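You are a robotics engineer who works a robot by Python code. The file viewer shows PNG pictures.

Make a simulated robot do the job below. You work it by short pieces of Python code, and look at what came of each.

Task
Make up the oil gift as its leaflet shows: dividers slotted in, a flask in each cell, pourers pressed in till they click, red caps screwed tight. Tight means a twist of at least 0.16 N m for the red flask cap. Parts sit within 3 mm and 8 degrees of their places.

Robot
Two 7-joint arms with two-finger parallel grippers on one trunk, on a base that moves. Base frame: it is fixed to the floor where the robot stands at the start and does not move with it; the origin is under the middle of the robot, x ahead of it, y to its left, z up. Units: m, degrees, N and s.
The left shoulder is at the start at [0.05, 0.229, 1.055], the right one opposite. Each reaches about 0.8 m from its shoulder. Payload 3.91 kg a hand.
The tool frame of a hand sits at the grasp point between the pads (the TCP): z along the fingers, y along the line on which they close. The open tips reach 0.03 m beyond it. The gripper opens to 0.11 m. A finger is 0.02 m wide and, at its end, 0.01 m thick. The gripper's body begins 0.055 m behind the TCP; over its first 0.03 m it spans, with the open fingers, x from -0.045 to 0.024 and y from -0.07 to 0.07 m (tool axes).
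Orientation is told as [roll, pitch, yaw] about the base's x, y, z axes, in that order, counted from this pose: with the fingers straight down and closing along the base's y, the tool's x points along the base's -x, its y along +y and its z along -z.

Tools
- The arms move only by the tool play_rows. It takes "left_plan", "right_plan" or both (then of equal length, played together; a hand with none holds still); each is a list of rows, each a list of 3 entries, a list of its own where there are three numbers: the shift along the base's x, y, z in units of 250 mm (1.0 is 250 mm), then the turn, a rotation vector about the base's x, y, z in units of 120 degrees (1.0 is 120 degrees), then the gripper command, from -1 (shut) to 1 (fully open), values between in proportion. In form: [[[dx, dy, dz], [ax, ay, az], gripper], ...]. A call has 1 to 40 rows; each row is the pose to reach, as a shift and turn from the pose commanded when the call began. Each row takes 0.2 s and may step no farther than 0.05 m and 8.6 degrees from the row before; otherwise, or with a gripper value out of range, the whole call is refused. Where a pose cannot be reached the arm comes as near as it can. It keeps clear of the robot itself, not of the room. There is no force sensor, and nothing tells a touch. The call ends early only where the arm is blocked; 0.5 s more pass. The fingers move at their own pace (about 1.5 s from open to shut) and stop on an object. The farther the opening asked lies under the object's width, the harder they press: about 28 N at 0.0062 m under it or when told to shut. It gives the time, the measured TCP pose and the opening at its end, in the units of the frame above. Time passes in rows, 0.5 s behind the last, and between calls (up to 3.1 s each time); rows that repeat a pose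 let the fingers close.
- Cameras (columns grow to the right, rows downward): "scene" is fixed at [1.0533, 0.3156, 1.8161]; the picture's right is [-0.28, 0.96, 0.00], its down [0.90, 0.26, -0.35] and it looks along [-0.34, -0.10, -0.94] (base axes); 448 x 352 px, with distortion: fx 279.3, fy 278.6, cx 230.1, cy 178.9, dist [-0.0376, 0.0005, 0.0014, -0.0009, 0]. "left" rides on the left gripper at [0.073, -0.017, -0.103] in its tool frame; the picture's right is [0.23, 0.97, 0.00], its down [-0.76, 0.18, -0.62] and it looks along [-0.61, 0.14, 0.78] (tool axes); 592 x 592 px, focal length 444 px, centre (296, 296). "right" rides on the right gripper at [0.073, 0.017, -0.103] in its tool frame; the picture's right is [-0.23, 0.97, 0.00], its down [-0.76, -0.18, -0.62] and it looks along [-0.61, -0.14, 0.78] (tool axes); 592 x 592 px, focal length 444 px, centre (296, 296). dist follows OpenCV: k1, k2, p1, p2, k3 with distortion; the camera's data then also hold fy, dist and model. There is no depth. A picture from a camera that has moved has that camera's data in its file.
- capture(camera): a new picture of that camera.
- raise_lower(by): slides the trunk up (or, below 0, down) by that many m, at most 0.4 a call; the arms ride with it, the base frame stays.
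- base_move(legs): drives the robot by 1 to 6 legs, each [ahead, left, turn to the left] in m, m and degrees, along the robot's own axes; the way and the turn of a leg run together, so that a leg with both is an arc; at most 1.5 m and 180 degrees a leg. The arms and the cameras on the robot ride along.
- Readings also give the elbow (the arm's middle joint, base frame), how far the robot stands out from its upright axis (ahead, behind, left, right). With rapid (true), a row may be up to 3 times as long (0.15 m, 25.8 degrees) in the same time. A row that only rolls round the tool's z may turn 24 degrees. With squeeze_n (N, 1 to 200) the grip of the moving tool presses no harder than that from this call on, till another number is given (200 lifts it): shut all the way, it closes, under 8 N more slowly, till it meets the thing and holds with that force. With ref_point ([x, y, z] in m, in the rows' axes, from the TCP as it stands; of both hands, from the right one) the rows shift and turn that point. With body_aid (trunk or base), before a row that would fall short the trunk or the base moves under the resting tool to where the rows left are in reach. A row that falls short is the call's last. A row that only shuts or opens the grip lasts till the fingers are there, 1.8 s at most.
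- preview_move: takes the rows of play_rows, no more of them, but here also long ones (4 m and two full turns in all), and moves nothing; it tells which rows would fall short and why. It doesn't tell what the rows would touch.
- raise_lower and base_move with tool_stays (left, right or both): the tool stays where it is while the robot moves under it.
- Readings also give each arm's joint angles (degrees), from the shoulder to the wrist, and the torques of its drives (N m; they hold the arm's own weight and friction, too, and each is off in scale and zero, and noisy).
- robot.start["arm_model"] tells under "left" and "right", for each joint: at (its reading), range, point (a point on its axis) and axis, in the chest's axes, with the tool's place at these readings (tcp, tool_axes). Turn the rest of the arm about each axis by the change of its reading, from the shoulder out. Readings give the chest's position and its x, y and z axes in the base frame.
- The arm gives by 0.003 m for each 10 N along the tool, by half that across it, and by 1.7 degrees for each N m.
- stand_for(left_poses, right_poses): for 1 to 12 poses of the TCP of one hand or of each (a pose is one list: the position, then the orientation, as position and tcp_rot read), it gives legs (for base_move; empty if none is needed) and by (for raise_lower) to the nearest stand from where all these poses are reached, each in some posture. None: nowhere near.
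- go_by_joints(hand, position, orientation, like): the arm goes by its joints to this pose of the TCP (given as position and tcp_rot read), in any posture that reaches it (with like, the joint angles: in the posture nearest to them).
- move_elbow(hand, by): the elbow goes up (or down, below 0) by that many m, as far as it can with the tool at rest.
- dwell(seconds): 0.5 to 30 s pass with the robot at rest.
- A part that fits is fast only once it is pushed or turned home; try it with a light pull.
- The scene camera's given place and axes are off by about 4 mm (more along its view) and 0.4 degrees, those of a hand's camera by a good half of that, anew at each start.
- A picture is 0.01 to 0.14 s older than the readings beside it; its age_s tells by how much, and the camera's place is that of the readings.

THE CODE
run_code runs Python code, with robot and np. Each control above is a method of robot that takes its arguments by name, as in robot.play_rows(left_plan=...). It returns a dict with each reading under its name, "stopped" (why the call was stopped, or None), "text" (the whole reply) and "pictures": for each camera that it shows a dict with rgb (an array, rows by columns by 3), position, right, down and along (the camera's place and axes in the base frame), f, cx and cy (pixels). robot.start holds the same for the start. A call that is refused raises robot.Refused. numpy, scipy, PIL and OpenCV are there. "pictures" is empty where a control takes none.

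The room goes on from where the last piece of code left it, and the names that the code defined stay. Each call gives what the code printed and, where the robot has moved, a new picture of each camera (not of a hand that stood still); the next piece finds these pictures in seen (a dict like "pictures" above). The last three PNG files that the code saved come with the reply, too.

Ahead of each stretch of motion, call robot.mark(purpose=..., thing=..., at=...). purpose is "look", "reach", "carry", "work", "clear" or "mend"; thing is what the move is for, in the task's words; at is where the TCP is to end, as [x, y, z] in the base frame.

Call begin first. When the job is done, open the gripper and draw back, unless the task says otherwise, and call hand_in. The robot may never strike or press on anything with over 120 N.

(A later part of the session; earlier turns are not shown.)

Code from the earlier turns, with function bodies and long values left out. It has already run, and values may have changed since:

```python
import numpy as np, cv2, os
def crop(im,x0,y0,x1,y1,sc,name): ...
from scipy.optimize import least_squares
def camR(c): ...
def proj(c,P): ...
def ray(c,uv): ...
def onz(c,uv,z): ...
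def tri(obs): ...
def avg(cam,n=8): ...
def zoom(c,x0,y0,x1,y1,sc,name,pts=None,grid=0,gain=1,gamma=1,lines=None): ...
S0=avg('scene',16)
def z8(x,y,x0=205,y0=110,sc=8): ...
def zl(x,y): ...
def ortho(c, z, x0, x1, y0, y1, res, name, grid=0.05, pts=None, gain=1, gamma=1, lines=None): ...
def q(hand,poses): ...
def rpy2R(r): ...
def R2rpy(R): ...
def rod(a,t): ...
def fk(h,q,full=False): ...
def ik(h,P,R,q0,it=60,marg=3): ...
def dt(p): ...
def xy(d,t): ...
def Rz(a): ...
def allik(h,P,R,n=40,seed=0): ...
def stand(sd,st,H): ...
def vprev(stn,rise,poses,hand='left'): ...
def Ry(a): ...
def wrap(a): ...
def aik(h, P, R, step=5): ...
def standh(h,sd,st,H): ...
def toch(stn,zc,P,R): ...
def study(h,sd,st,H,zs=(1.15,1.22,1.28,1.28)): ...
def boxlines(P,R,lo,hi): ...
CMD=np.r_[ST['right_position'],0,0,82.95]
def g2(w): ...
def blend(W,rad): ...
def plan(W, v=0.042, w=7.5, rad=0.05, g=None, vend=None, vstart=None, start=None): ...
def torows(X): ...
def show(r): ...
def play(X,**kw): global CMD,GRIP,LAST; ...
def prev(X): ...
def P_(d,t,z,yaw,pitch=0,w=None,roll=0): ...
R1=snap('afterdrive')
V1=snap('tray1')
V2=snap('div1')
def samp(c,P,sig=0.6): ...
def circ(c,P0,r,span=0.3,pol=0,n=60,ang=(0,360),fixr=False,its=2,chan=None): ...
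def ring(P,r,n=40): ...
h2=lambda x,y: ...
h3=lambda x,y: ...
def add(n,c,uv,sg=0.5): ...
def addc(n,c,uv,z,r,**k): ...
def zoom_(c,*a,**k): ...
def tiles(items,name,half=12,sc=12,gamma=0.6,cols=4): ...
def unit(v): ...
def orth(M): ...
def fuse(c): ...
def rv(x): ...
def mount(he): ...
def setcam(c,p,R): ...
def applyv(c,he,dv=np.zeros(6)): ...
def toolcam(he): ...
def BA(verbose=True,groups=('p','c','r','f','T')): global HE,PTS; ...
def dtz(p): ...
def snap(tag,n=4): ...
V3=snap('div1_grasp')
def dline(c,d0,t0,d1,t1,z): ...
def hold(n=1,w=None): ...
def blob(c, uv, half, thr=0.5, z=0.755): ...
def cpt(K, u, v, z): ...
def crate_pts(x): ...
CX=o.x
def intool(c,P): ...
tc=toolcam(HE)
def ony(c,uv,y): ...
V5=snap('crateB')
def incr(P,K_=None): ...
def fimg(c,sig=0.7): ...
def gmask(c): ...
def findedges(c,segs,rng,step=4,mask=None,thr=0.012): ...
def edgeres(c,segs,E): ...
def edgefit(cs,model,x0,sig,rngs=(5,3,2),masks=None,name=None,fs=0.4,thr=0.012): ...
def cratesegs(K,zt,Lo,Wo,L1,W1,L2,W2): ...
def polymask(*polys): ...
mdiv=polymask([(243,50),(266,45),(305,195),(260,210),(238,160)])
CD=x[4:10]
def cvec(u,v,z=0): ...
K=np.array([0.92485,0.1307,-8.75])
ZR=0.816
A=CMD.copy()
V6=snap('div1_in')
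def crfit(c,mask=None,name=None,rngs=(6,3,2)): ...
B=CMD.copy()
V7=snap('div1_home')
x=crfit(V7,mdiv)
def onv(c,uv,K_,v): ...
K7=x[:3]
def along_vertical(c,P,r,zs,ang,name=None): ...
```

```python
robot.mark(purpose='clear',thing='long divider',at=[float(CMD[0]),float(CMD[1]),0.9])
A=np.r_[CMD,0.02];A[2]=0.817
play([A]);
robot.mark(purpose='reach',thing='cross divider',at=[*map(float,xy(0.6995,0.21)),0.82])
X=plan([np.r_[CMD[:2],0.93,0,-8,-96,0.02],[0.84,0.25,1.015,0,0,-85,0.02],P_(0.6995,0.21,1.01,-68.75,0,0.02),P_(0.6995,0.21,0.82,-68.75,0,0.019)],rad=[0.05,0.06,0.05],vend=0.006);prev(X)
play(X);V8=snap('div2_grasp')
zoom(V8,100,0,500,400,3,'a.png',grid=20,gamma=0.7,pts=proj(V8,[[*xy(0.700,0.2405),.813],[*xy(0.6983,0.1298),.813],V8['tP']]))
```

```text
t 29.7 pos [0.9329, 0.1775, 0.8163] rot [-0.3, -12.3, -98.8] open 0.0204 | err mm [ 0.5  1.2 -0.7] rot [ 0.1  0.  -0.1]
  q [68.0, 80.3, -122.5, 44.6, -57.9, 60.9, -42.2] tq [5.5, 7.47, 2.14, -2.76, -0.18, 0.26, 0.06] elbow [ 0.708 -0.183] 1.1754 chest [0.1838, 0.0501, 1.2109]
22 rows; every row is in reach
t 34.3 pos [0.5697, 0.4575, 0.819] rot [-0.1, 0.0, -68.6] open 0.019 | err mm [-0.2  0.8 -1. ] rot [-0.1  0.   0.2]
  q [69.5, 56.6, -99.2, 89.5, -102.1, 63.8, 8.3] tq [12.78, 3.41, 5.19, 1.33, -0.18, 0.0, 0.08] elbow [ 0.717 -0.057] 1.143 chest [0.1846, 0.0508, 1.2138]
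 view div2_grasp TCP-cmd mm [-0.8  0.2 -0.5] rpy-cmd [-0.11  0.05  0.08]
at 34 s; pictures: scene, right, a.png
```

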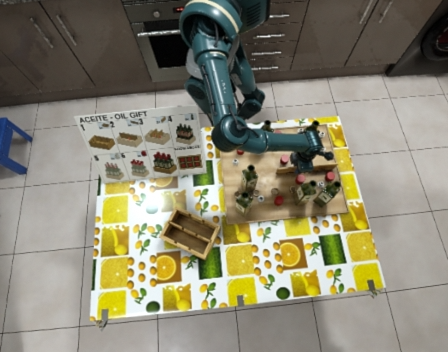

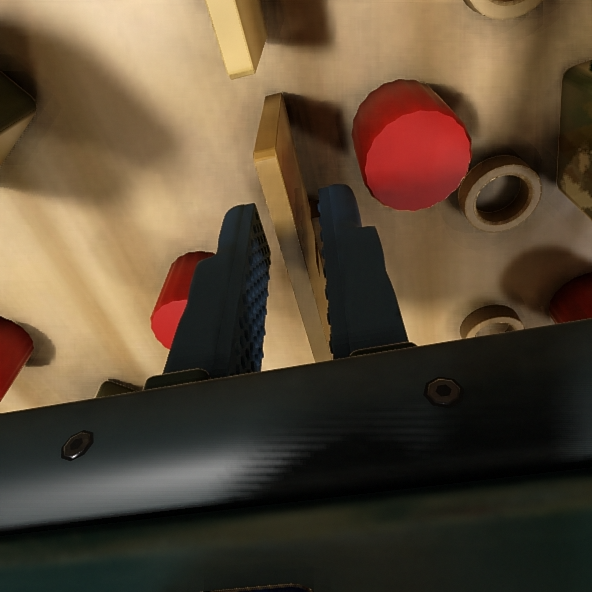

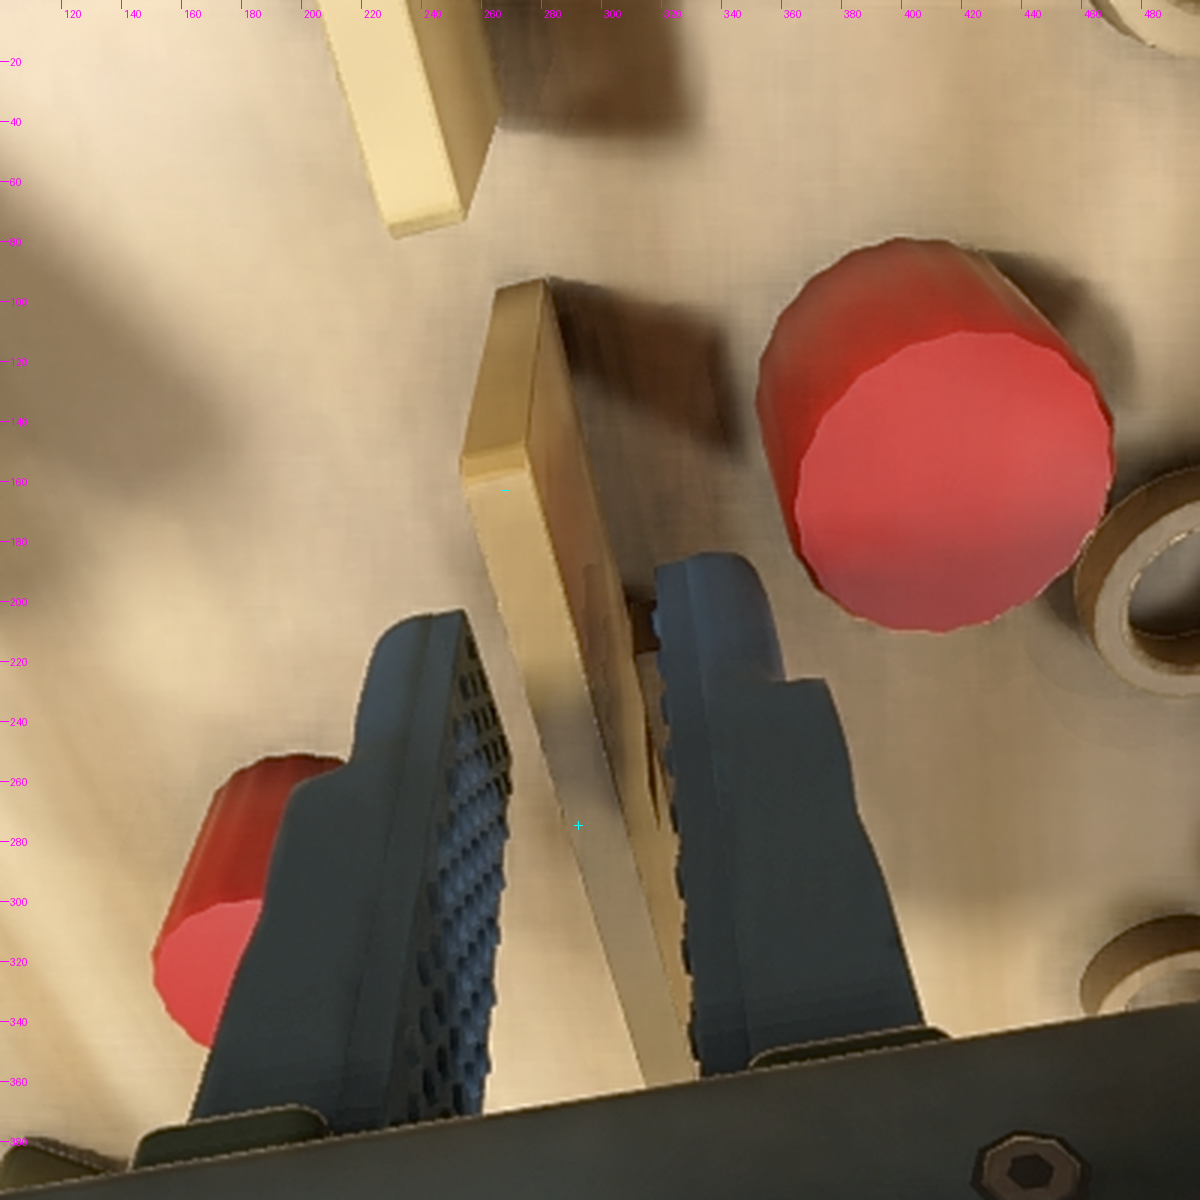

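```python
for uv,z in [((273.3,94.5),0.758),((273.3,94.5),0.7592),((263.7,149.7),0.8123),((263.7,149.7),0.8135)]:
    P=onz(V8,uv,z);print(dtz(P),intool(V8,P))
print('B end',dtz(onz(V8,(243,75.7),0.8123)))
addc('c4',V8,(418,160),0.791,0.0157,span=0.12);addc('r4',V8,(503,199),0.767,0.014,span=0.12,pol=-1)
play(hold(1,0));G2=snap('div2_closed')
zoom(G2,220,70,340,250,5,'b.png',grid=10,gamma=0.8)
e2t=intool(V8,onz(V8,(273.3,94.5),0.7586));e2t[1]=0;print(e2t)
Ract=rpy2R([0,0,K[2]]);Pt=cpt(K,-0.02775,-0.0575,ZR+0.008)-Ract@e2t;print(Pt)
robot.mark(purpose='carry',thing='cross divider',at=[float(Pt[0]),float(Pt[1]),0.821])
X=plan([np.r_[CMD[:2],1.04,CMD[3:]],[0.86,0.17,1.04,0,0,-15],np.r_[Pt[:2],Pt[2]+0.04,0,0,K[2]],np.r_[Pt,0,0,K[2]]],rad=[0.04,0.08,0.02],vstart=0.005,vend=0.005);prev(X)
play(X);V9=snap('div2_hover')
x=crfit(V9,mdiv,name='a.png');print('end',incr(V9['tP']+V9['tR']@e2t,x[:3]),R2rpy(V9['tR']))
```

```text
[0.6997 0.2428 0.758 ] [0.0323 0.0007 0.0615]
[0.6998 0.2431 0.7592] [0.0326 0.0008 0.0603]
[0.6998 0.2437 0.8123] [0.0332 0.0007 0.0072]
[0.7    0.2441 0.8135] [0.0336 0.0009 0.006 ]
B end [0.7    0.2608 0.8123]
c4 div2_grasp r 15.49 q 0.95 shift [-1.4  4. ]
r4 div2_grasp r 13.61 q 0.9 shift [-0.9  0.2]
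t 35.1 pos [0.5699, 0.4566, 0.8205] rot [-0.1, 0.0, -68.6] open 0.0048 | err mm [ 0.  -0.1  0.5] rot [-0.1  0.   0.2]
  q [69.5, 56.6, -99.2, 89.4, -102.0, 63.8, 8.2] tq [12.16, 3.56, 5.14, 1.28, -0.11, 0.09, 0.02] elbow [ 0.717 -0.057] 1.143 chest [0.1846, 0.0507, 1.2138]
 view div2_closed TCP-cmd mm [ 0.2 -0.7  0.2] rpy-cmd [-0.14  0.07  0.05]
[0.0325 0.     0.0609]
[0.8959 0.1071 0.8849]
24 rows; every row is in reach
t 40.4 pos [0.8972, 0.107, 0.8841] rot [0.0, 0.0, -9.0] open 0.0048 | err mm [ 1.3 -0.1 -0.8] rot [ 0.   0.  -0.2]
  q [97.8, 115.7, -119.0, 78.1, -88.7, 67.8, -125.2] tq [-0.27, -2.09, 5.09, -0.3, 0.04, 0.02, 0.0] elbow [ 0.607 -0.331] 1.1878 chest [0.184, 0.0503, 1.2123]
 view div2_hover TCP-cmd mm [ 0.3 -0.3  0.1] rpy-cmd [-0.03  0.02 -0.19]
  edgefit n 614 inliers 591 med 0.22
  crate [ 0.9263  0.1312 -8.7496  0.816 ]
end [-0.0286 -0.0585  0.8241] [-0.0295  0.0221 -8.9408]
at 40 s; pictures: scene, right, b.png, a.png
```

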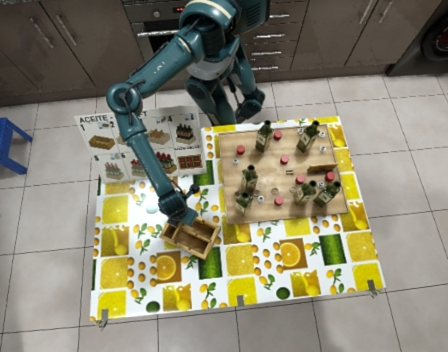

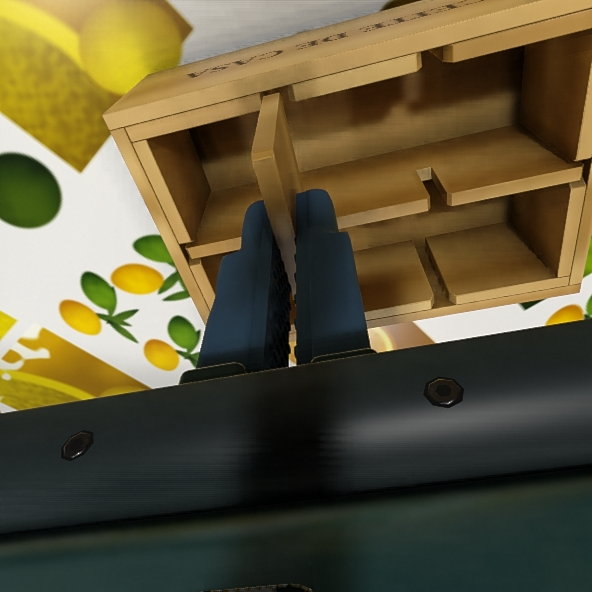

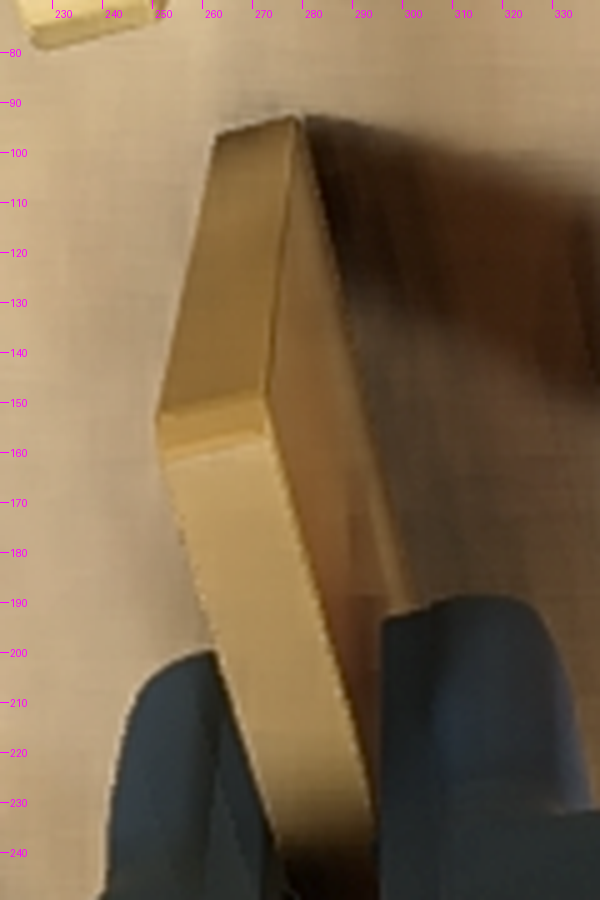

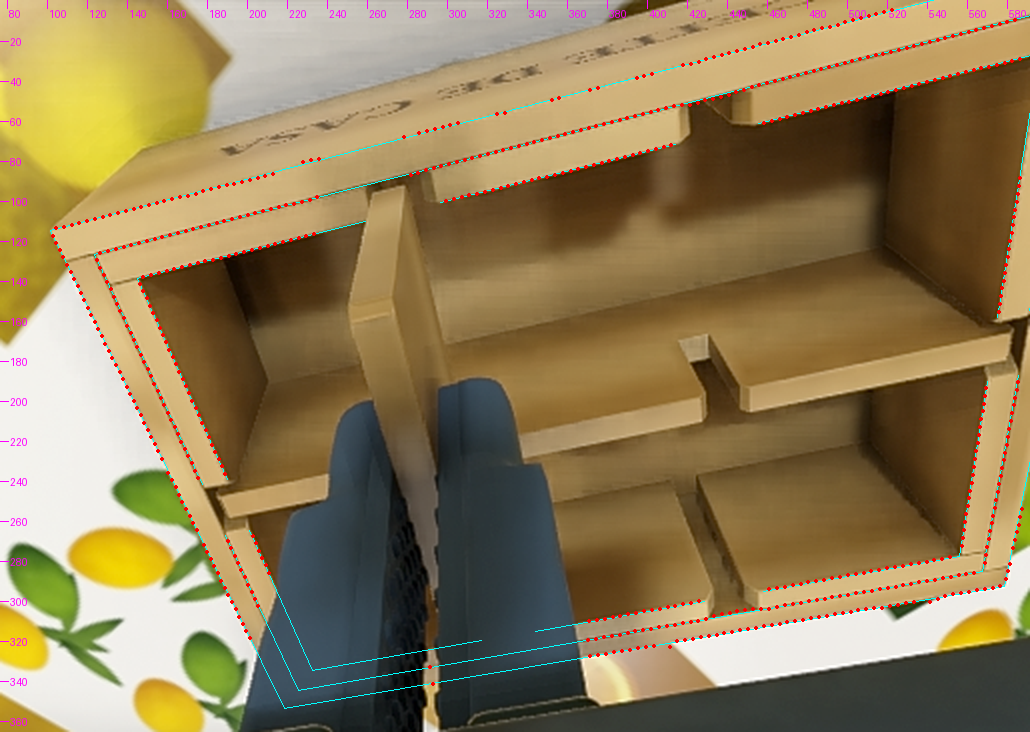

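```python
K9=x[:3].copy()
for uv in [(194,255),(240,246.5),(340,224.5),(427,209),(451,205),(581,179)]: print('long top far edge',onv(V9,uv,K9,0.003),' as z=.816',incr(onz(V9,uv,0.816),K9))
e2t[0]=0.033
cur=incr(V9['tP']+V9['tR']@e2t,K9)
A=CMD.copy();A[:3]+=cvec(-0.02775-cur[0],-0.0575-cur[1],-0.003);A[5]+=0.19
B=A.copy();B[2]=CMD[2]-0.024
play(plan([A,B],v=0.008,rad=0.002,vstart=0.004,vend=0.005));V10=snap('div2_in')
x=crfit(V10,mdiv);print('end',incr(V10['tP']+V10['tR']@e2t,x[:3]),R2rpy(V10['tR']))
zoom(V10,150,50,450,380,3,'a.png',grid=20,gamma=0.8)
```

```text
long top far edge [-0.0829  0.003   0.8128]  as z=.816 [-0.0816  0.0012  0.816 ]
long top far edge [-0.0605  0.003   0.8137]  as z=.816 [-0.0598  0.0017  0.816 ]
long top far edge [-0.0144  0.003   0.8124]  as z=.816 [-0.0144  0.0009  0.816 ]
long top far edge [0.0229 0.003  0.8144]  as z=.816 [0.0226 0.0021 0.816 ]
long top far edge [0.0327 0.003  0.8151]  as z=.816 [0.0325 0.0025 0.816 ]
long top far edge [0.084  0.003  0.8156]  as z=.816 [0.0837 0.0028 0.816 ]
t 41.5 pos [0.8986, 0.108, 0.8599] rot [0.0, 0.1, -9.0] open 0.0048 | err mm [ 1.   0.4 -1. ] rot [ 0.   0.1 -0.4]
  q [98.9, 113.8, -123.9, 75.7, -86.9, 64.1, -125.9] tq [-0.37, -2.51, 5.18, -0.31, -0.06, 0.07, 0.09] elbow [ 0.616 -0.326] 1.1817 chest [0.1854, 0.05, 1.2084]
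 view div2_in TCP-cmd mm [-0.3  0.  -0.4] rpy-cmd [ 0.01  0.08 -0.39]
  edgefit n 505 inliers 482 med 0.19
  crate [ 0.9258  0.1315 -8.7952  0.8156]
end [-0.0278 -0.0577  0.7997] [ 0.0089  0.0752 -8.9541]
at 41 s; pictures: scene, right, a.png
```

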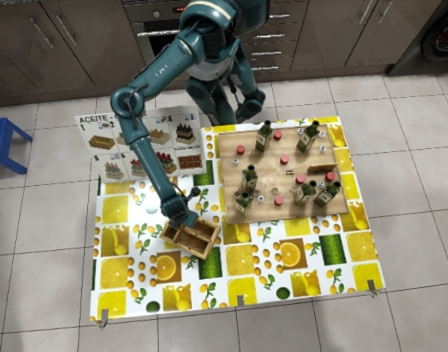

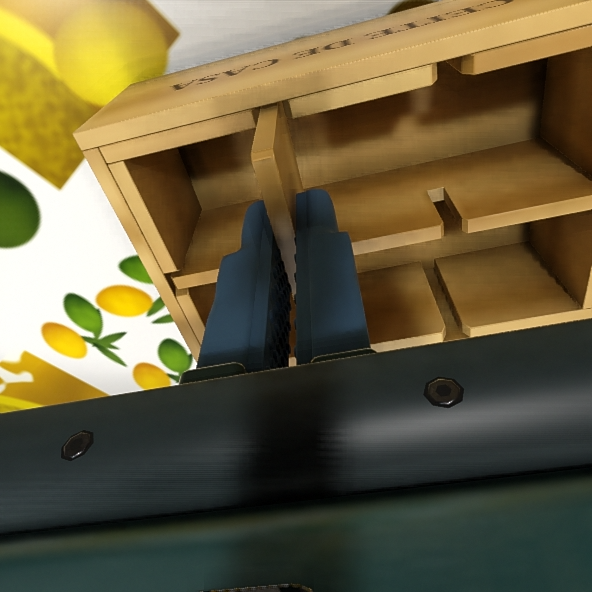

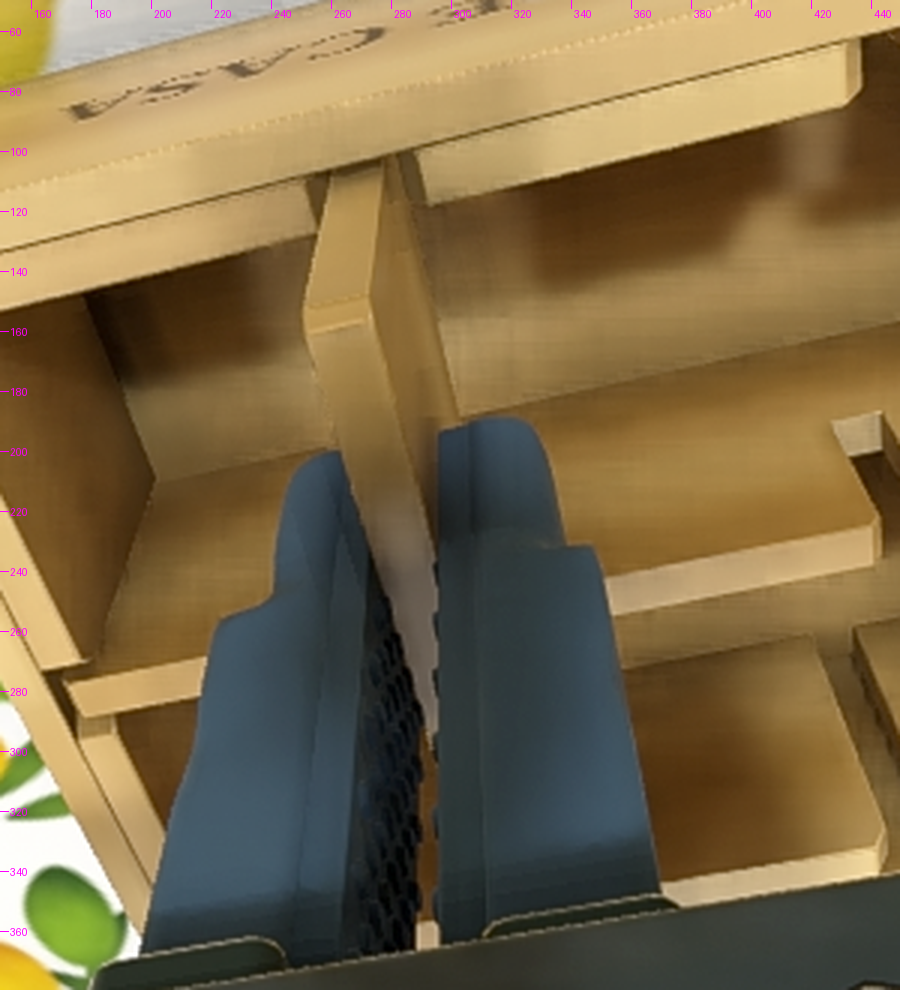

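```python
robot.mark(purpose='work',thing='cross divider',at=[float(CMD[0]),float(CMD[1]),0.821])
B=CMD.copy();B[2]=0.818
play(plan([B],v=0.012,vstart=0.006,vend=0.003));V11=snap('div2_home')
x=crfit(V11,mdiv);cur=incr(V11['tP']+V11['tR']@e2t,x[:3]);print('end',cur,'depth below rim',x[3]-cur[2])
zoom(V11,100,80,500,380,3,'b.png',grid=20,gamma=0.8)
assert x[3]-cur[2]>0.0535
robot.mark(purpose='clear',thing='cross divider',at=[float(CMD[0]),float(CMD[1]),0.9])
A=np.r_[CMD,0.019];A[2]=0.8215
play([A]);
robot.mark(purpose='reach',thing='second cross divider',at=[*map(float,xy(0.701,0.343)),0.82])
X=plan([np.r_[CMD[:2],0.93,0,0,-12,0.019],[0.82,0.22,1.02,0,0,-35,0.019],P_(0.701,0.343,1.02,-68.75,0,0.019),P_(0.701,0.343,0.82,-68.75,0,0.019)],rad=[0.05,0.06,0.05],vend=0.006);prev(X)
play(X);V12=snap('div3_grasp')
zoom(V12,100,0,500,400,3,'a.png',grid=20,gamma=0.7,pts=proj(V12,[V12['tP']]))
```

```text
t 42.8 pos [0.8964, 0.1082, 0.8235] rot [0.0, 0.0, -9.0] open 0.0048 | err mm [-1.2  0.6  5.5] rot [ 0.   0.  -0.4]
  q [102.2, 109.6, -135.8, 70.7, -81.7, 56.5, -127.9] tq [-0.33, -2.45, 1.49, 0.7, 0.27, -0.23, -0.05] elbow [ 0.633 -0.31 ] 1.1778 chest [0.1826, 0.0494, 1.2082]
 view div2_home TCP-cmd mm [-1.2  0.1  5.8] rpy-cmd [-0.02 -0.03 -0.4 ]
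  edgefit n 420 inliers 376 med 0.18
  crate [ 0.925   0.1322 -8.7703  0.8179]
end [-0.0285 -0.0576  0.7629] depth below rim 0.05498349426837368
t 43.7 pos [0.898, 0.107, 0.8198] rot [-0.1, 0.1, -8.4] open 0.0187 | err mm [ 0.4 -0.6 -1.7] rot [-0.1  0.1  0.2]
  q [102.0, 109.6, -135.9, 71.0, -81.9, 56.2, -128.1] tq [-0.58, -2.13, 4.83, -0.34, -0.05, 0.03, 0.05] elbow [ 0.631 -0.311] 1.1726 chest [0.185, 0.0507, 1.2083]
26 rows; every row is in reach
t 49.2 pos [0.521, 0.5793, 0.8183] rot [0.0, 0.1, -68.7] open 0.0187 | err mm [-0.5 -1.3 -1.7] rot [0.  0.1 0.1]
  q [72.3, 31.5, -98.1, 56.1, -93.2, 67.2, -1.9] tq [16.24, 3.04, 4.3, 0.85, -0.13, 0.0, 0.03] elbow [0.67  0.066] 1.1251 chest [0.1837, 0.0498, 1.2117]
 view div3_grasp TCP-cmd mm [-0.8 -0.8 -0.5] rpy-cmd [-0.03  0.1   0.04]
at 49 s; pictures: scene, right, b.png, a.png
```

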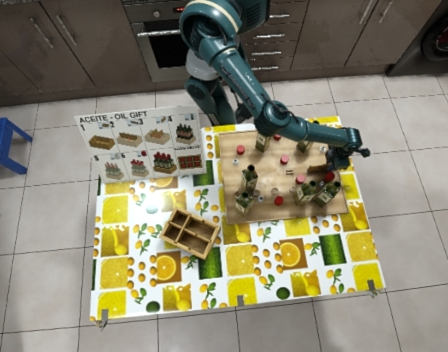

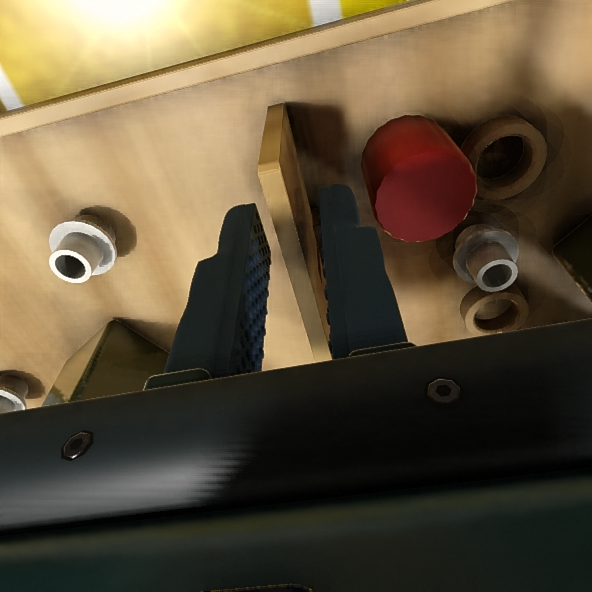

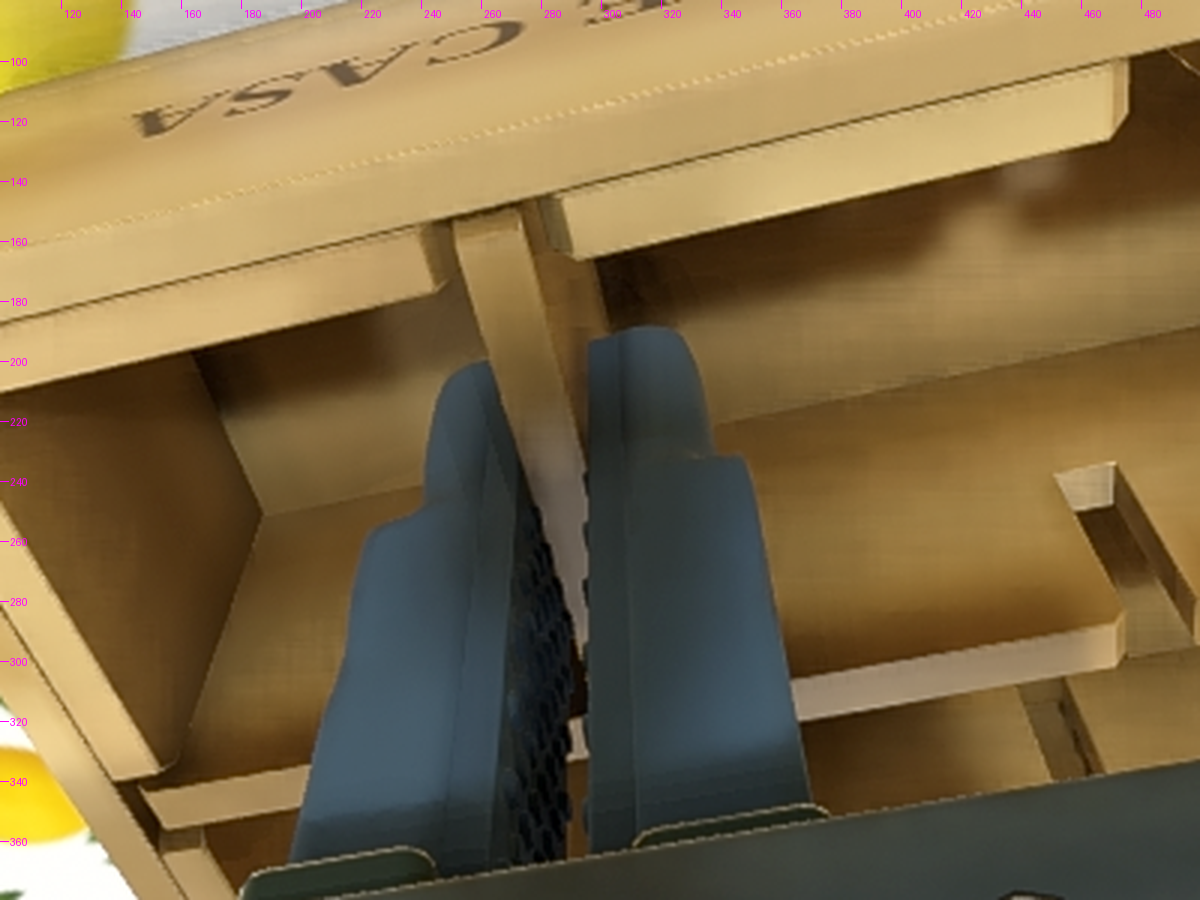

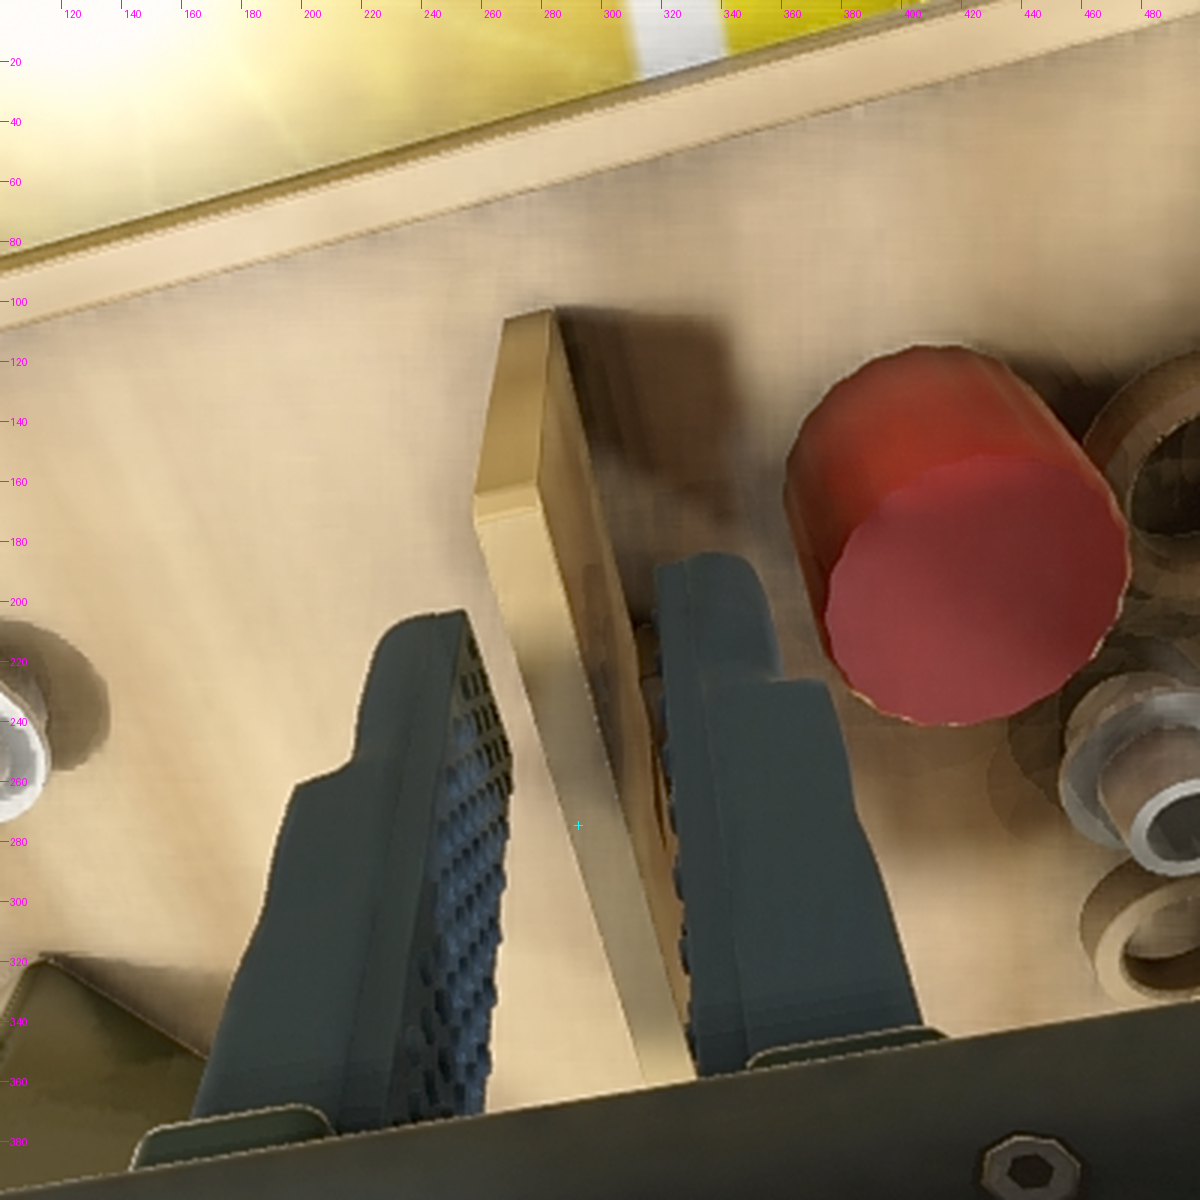

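```python
e3t=intool(V12,onz(V12,(275.7,104.3),0.7586));print(e3t,intool(V12,onz(V12,(268.3,163),0.8123)));e3t[1]=0;e3t[0]+=0.0004
addc('c5',V12,(426,196),0.791,0.0157,span=0.12);addc('p6',V12,(498,275),0.7847,0.0051,pol=1);addc('p3',V12,(70,265),0.7847,0.0051,pol=1);addc('r5',V12,(495,314),0.767,0.014,span=0.12,pol=-1)
addc('c5',S0,z8(1005,520),0.79,0.0155,span=0.4)
play(hold(1,0));G3=snap('div3_closed')
K=np.array([0.9258,0.1315,-8.77])
Ract=rpy2R([0,0,K[2]]);Pt=cpt(K,0.02775,-0.0575,ZR+0.008)-Ract@e3t;print(Pt)
robot.mark(purpose='carry',thing='second cross divider',at=[float(Pt[0]),float(Pt[1]),0.821])
X=plan([np.r_[CMD[:2],1.04,CMD[3:]],[0.865,0.21,1.04,0,0,-15],np.r_[Pt[:2],Pt[2]+0.04,0,0,K[2]+.1],np.r_[Pt,0,0,K[2]+.1]],rad=[0.04,0.06,0.02],vstart=0.005,vend=0.005);prev(X)
play(X);V13=snap('div3_hover')
x=crfit(V13,mdiv,name='a.png');print('end',incr(V13['tP']+V13['tR']@e3t,x[:3]),R2rpy(V13['tR']))
tiles([(c,uv) for uv in [(268,165),(275,104)] for c in (V12,G3,V13)],'b.png',half=20,sc=8,cols=3,gamma=0.8)
```

```text
[0.0292 0.0007 0.061 ] [0.0297 0.0009 0.0073]
c5 div3_grasp r 15.69 q 0.68 shift [-1.   2.8]
p6 div3_grasp r 5.3 q 1.0 shift [-1.4  0.5]
p3 div3_grasp r 5.26 q 1.0 shift [-0.3  1.5]
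r5 div3_grasp r 14.01 q 0.75 shift [1.1 1.9]
c5 scene r 15.98 q 0.22 shift [0.3 0.7]
t 49.9 pos [0.5212, 0.5793, 0.8182] rot [0.0, 0.1, -68.7] open 0.005 | err mm [-0.3 -1.3 -1.8] rot [0.  0.1 0.1]
  q [72.3, 31.5, -98.1, 56.1, -93.3, 67.2, -2.0] tq [16.59, 2.27, 4.44, 0.72, -0.06, 0.04, 0.05] elbow [0.668 0.068] 1.1236 chest [0.1837, 0.0497, 1.2117]
 view div3_closed TCP-cmd mm [-0.6 -0.8 -0.5] rpy-cmd [-0.02  0.1   0.04]
[0.9024 0.1632 0.885 ]
26 rows; every row is in reach
t 55.5 pos [0.9027, 0.1646, 0.885] rot [0.0, -0.1, -8.8] open 0.005 | err mm [0.3 1.4 0. ] rot [ 0.  -0.1 -0.1]
  q [96.6, 106.4, -120.5, 73.7, -84.7, 66.3, -121.5] tq [0.94, -1.06, 4.79, -0.31, -0.03, 0.02, 0.03] elbow [ 0.643 -0.297] 1.192 chest [0.1837, 0.0498, 1.2116]
 view div3_hover TCP-cmd mm [0.2 0.2 0.2] rpy-cmd [-0.01 -0.03 -0.12]
  edgefit n 701 inliers 680 med 0.21
  crate [ 0.926   0.1314 -8.6945  0.8167]
end [ 0.0281 -0.0575  0.8242] [-0.0096 -0.0257 -8.787 ]
at 55 s; pictures: scene, right, a.png, b.png
```

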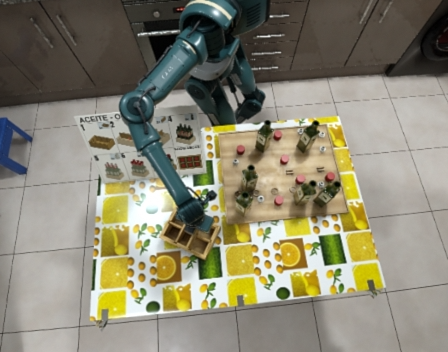

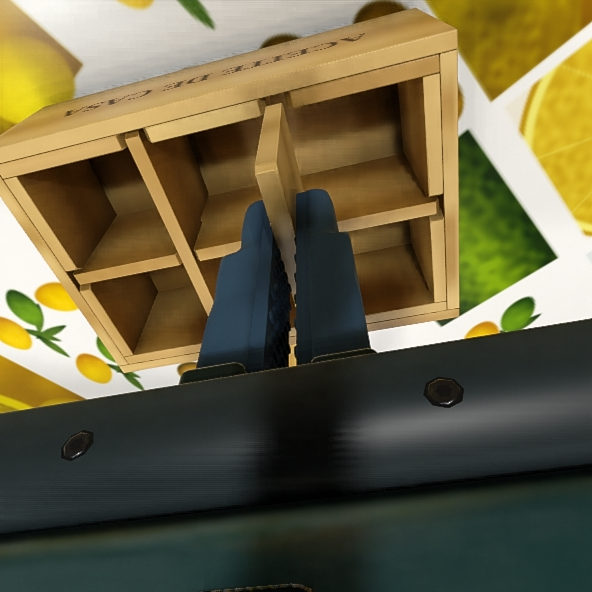

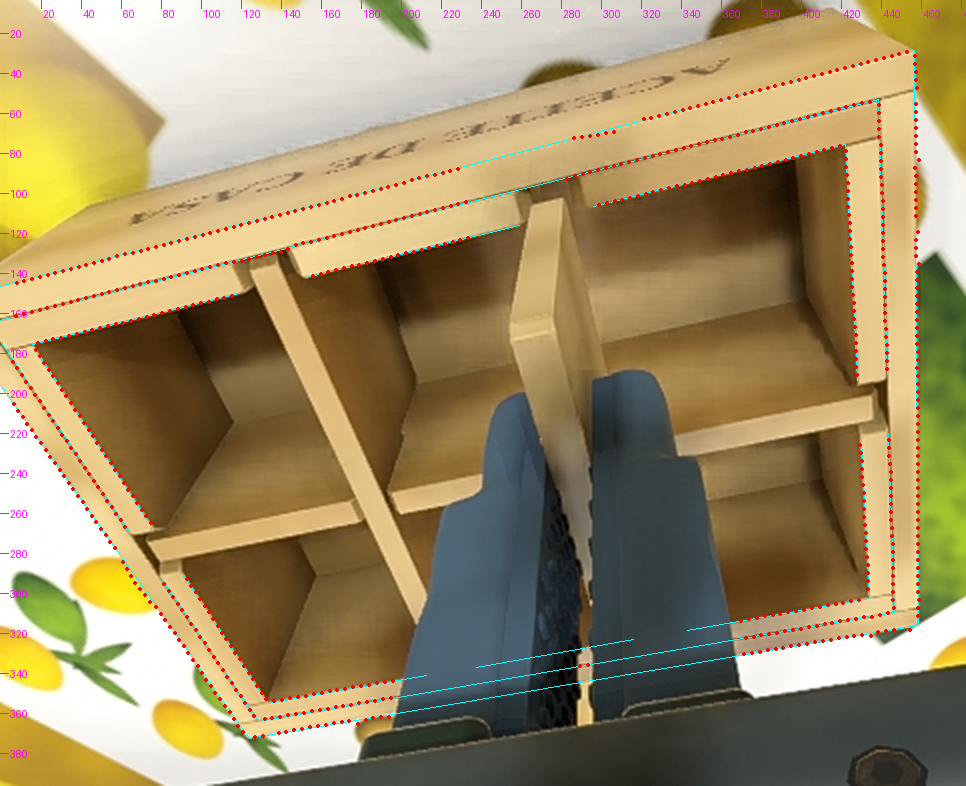

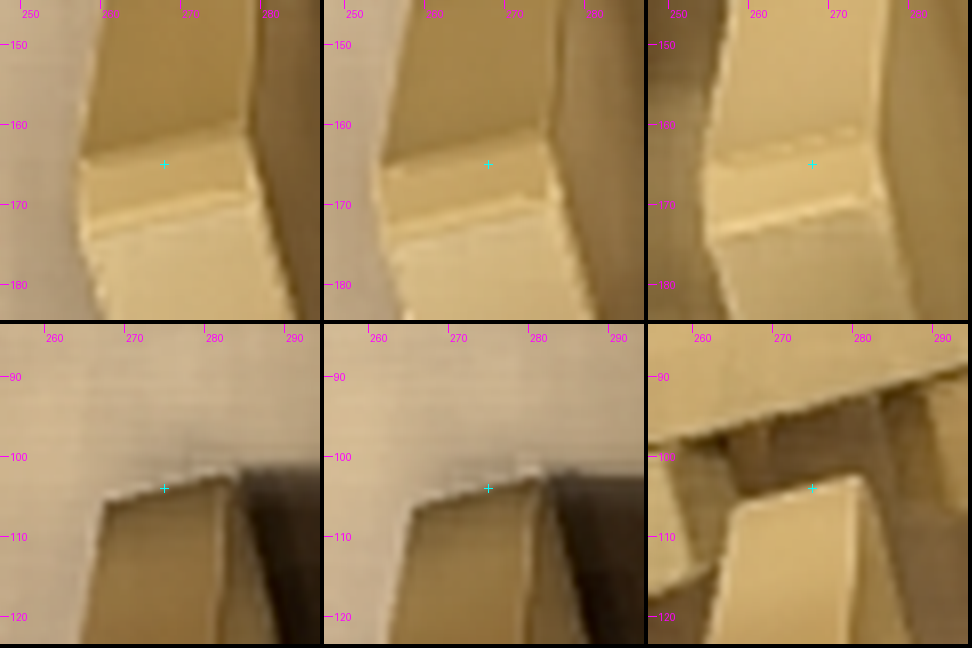

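```python
robot.mark(purpose='work',thing='second cross divider',at=[float(CMD[0]),float(CMD[1]),0.821])
A=CMD.copy();A[:3]+=cvec(-0.0003,0,-0.004)
B=A.copy();B[2]=0.8175
play(plan([A,B],v=0.011,rad=0.002,vstart=0.003,vend=0.003));V14=snap('div3_home')
x=crfit(V14,mdiv);cur=incr(V14['tP']+V14['tR']@e3t,x[:3]);print('end',cur,'depth below rim',x[3]-cur[2])
zoom(V14,0,60,550,400,2,'b.png',grid=20,gamma=0.8)
assert x[3]-cur[2]>0.0535
robot.mark(purpose='clear',thing='second cross divider',at=[float(CMD[0]),float(CMD[1]),0.9])
A=np.r_[CMD,0.019];A[2]=0.8215
play([A]);
robot.mark(purpose='reach',thing='flask',at=[*map(float,xy(0.8348,-0.0222)),0.948])
X=plan([np.r_[CMD[:2],0.89,0,0,-8.8,0.02],np.r_[CMD[:2],1.015,0,0,-14,0.05],P_(0.8348,-0.0222,1.005,-22.6,0,0.05)],rad=[0.03,0.04]);prev(X)
play(X);V15=snap('f4_above')
zoom(V15,100,0,500,400,3,'a.png',grid=20,gamma=0.7)
for uv in [(336,184.5),(366,182),(373,192),(380,222),(395,222),(441,337),(405,255)]:
    d=ray(tc,uv);p=np.array(tc['position']);print(uv,(p+d*(0.01-p[0])/d[0])-[0,0.0151,0])
```

```text
t 57.7 pos [0.903, 0.1642, 0.8231] rot [0.0, 0.0, -8.9] open 0.005 | err mm [0.6 1.3 5.6] rot [ 0.   0.  -0.2]
  q [91.2, 96.4, -135.9, 65.6, -67.8, 50.2, -127.1] tq [0.66, -0.92, 1.03, -0.19, 0.18, -0.5, -0.06] elbow [ 0.675 -0.258] 1.1991 chest [0.1824, 0.0497, 1.2122]
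 view div3_home TCP-cmd mm [0.  0.2 5.5] rpy-cmd [ 0.02  0.02 -0.23]
  edgefit n 472 inliers 453 med 0.14
  crate [ 0.9254  0.1314 -8.7762  0.8183]
end [ 0.0279 -0.0571  0.7621] depth below rim 0.05621838155264025
t 58.5 pos [0.9021, 0.1621, 0.8213] rot [-0.1, 0.0, -8.9] open 0.0191 | err mm [-0.3 -0.8 -0.2] rot [-0.1  0.  -0.2]
  q [91.1, 96.9, -135.3, 66.2, -68.7, 50.4, -126.6] tq [2.69, 0.66, 3.34, -1.76, -0.06, 0.07, 0.03] elbow [ 0.674 -0.261] 1.1947 chest [0.1844, 0.0508, 1.2113]
12 rows; every row is in reach
t 61.4 pos [0.782, 0.2931, 1.0051] rot [-0.3, 0.2, -22.6] open 0.0493 | err mm [-0.3  1.   0.1] rot [-0.3  0.2  0. ]
  q [79.6, 100.2, -84.4, 99.0, -88.8, 85.2, -75.7] tq [3.78, 2.88, 5.62, 0.04, 0.0, -0.02, 0.04] elbow [ 0.665 -0.271] 1.2207 chest [0.1838, 0.0489, 1.2122]
 view f4_above TCP-cmd mm [-0.5  0.7  0.7] rpy-cmd [-0.21  0.11  0.03]
(336, 184.5) [0.01   0.0011 0.0293]
(366, 182) [0.01   0.0101 0.0265]
(373, 192) [0.01   0.0112 0.0191]
(380, 222) [0.01   0.0107 0.0016]
(395, 222) [0.01   0.0143 0.0002]
(441, 337) [ 0.01    0.0151 -0.0424]
(405, 255) [ 0.01    0.0139 -0.015 ]
at 61 s; pictures: scene, right, b.png, a.png
```

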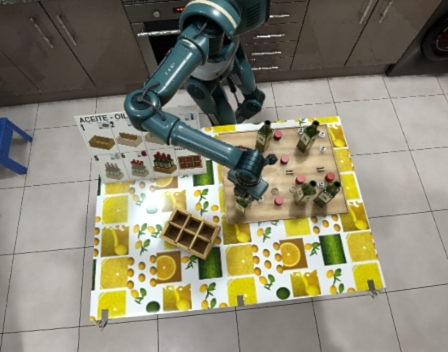

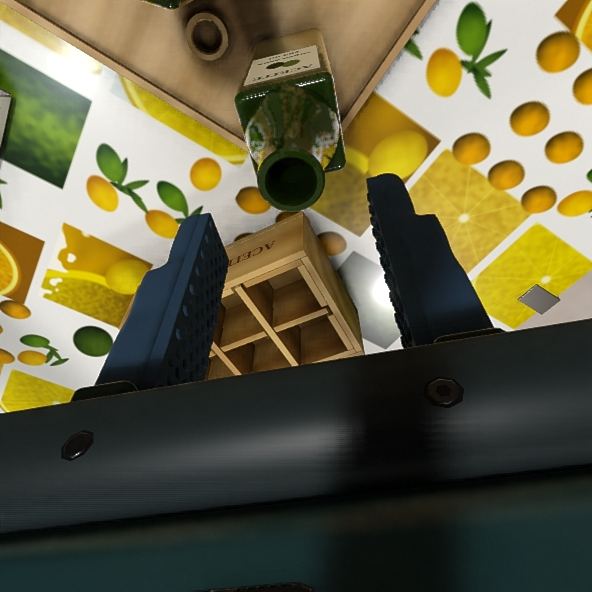

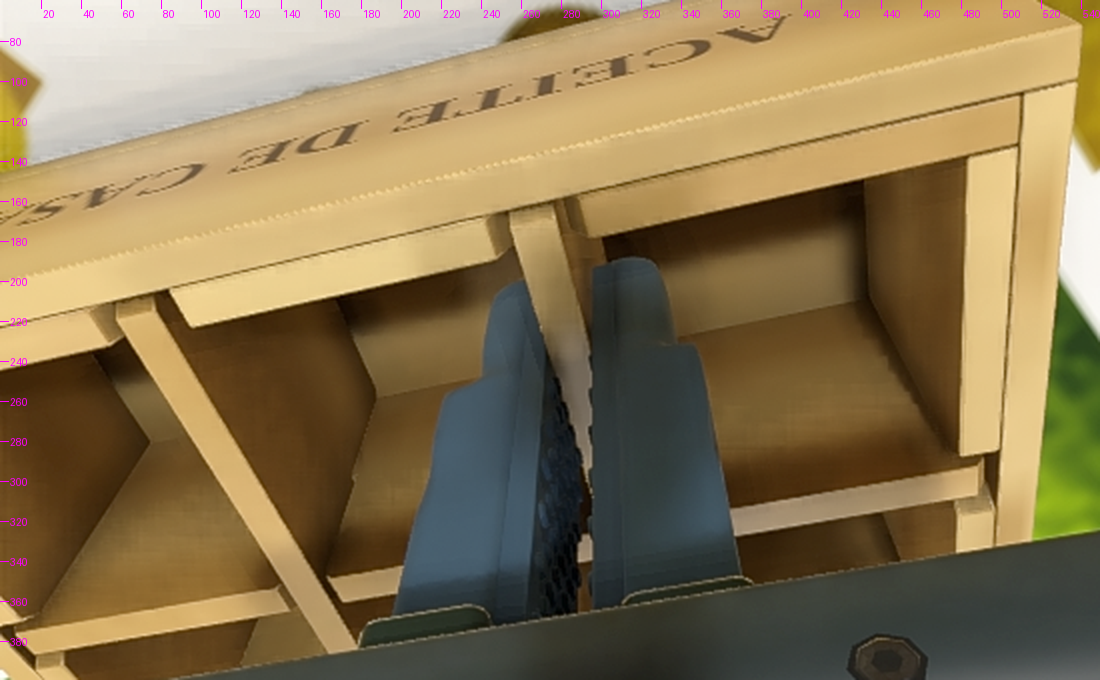

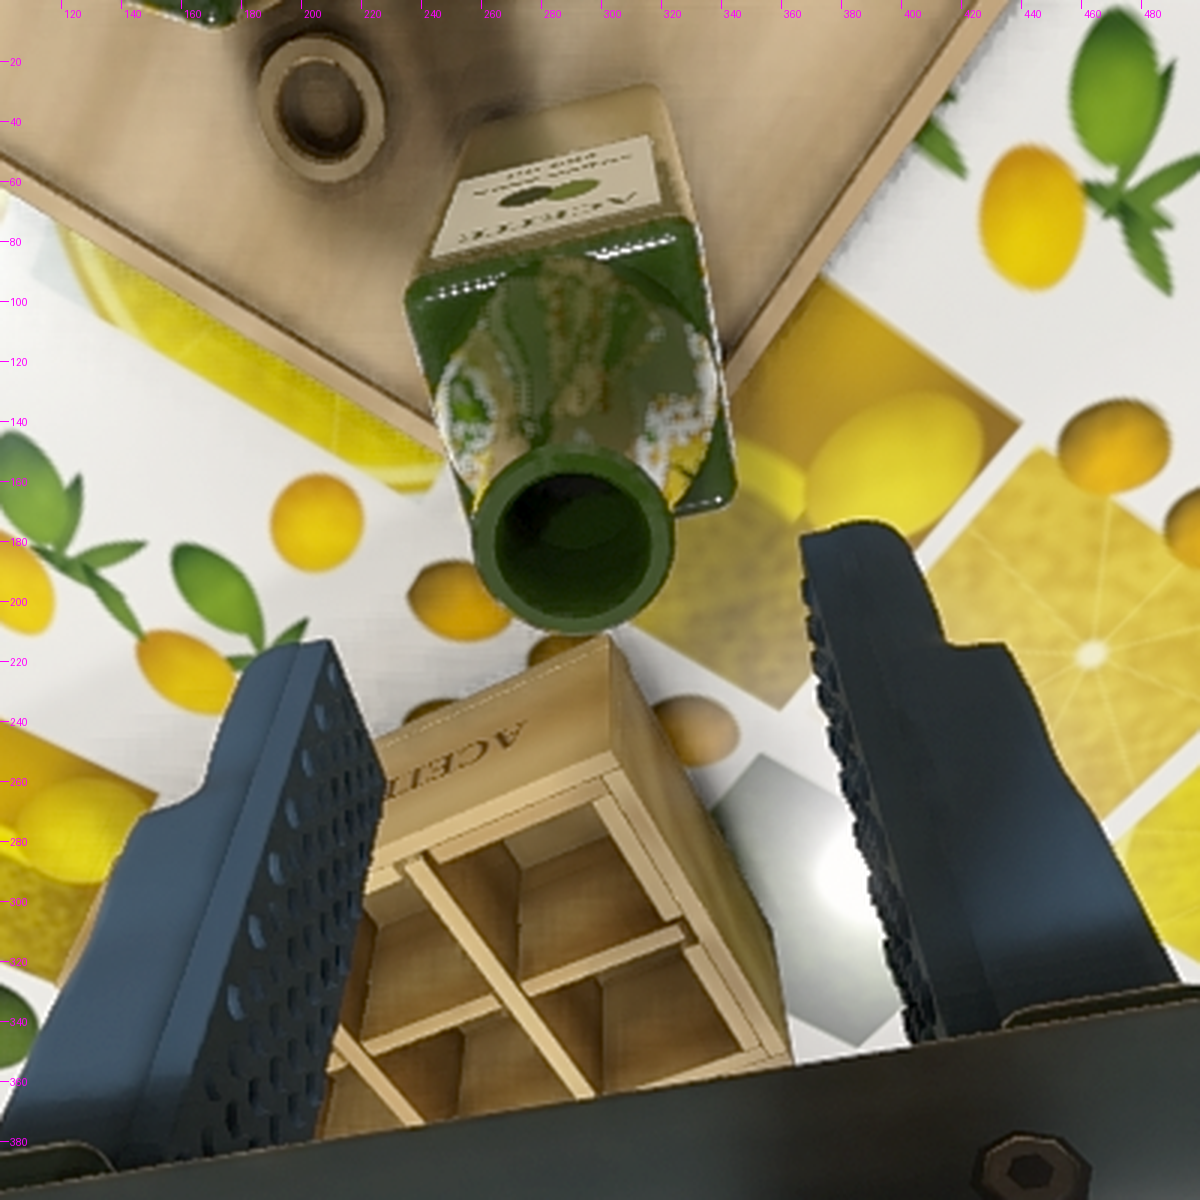

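```python
P,r_,qv=circ(V15,onz(V15,(290.5,179),0.9472),0.0128,span=0.15);print('outer',P,r_,qv)
P2,r2_,qv=circ(V15,onz(V15,(290.5,182),0.9472),0.0098,span=0.15,pol=1);print('inner',P2,r2_,qv)
def fpt(F,a,b,z): return np.r_[F[:2]+Rz(F[2])[:2,:2]@[a,b],z]
def label(F,k,a,lw,z0,z1):
    G=[F[0],F[1],F[2]+90*k];return [fpt(G,-a,-lw,z0),fpt(G,-a,lw,z0),fpt(G,-a,lw,z1),fpt(G,-a,-lw,z1)]
def res(x):
    F=x[:3];a,lw,z0,z1,zm=x[3:]
    r=[(proj(V15,label(F,0,a,lw,z0,z1))-[(252,60.5),(315.3,44.6),(320.2,68),(243.3,84.8)]).ravel(),(proj(V2,label(F,-1,a,lw,z0,z1))-[(483,229),(532,191),(571,255),(515,294)]).ravel()*0.5,(proj(V15,[F[0],F[1],zm])-proj(V15,P2)).ravel(),[(zm-0.9472)/0.001]]
    return np.concatenate(r)
for k in (0,):
    o=least_squares(res,[*P2[:2],-22.6,0.023,0.018,0.80,0.85,0.947],x_scale='jac');print(o.x,o.fun.round(1))
zoom(V1,120,70,260,255,7,'a.png',grid=10,gamma=0.6)
zoom(R1,70,120,180,235,9,'b.png',grid=10,gamma=0.6)
```

```text
outer [0.7797 0.2929 0.9472] 0.012880126801012979 0.7833333333333333
inner [0.7802 0.2926 0.9472] 0.00985471150604943 1.0
[  0.7696   0.2961 -17.2348   0.0084   0.0184   0.8152   0.8729   0.9609] [  1.9   8.   -2.3   1.9  -4.    0.4   1.6   9.5   8.5 -21.3   4.    7.2   4.2   6.5  10.3 -22.2 -10.5 -12.6  13.7]
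at 61 s; pictures: a.png, b.png
```

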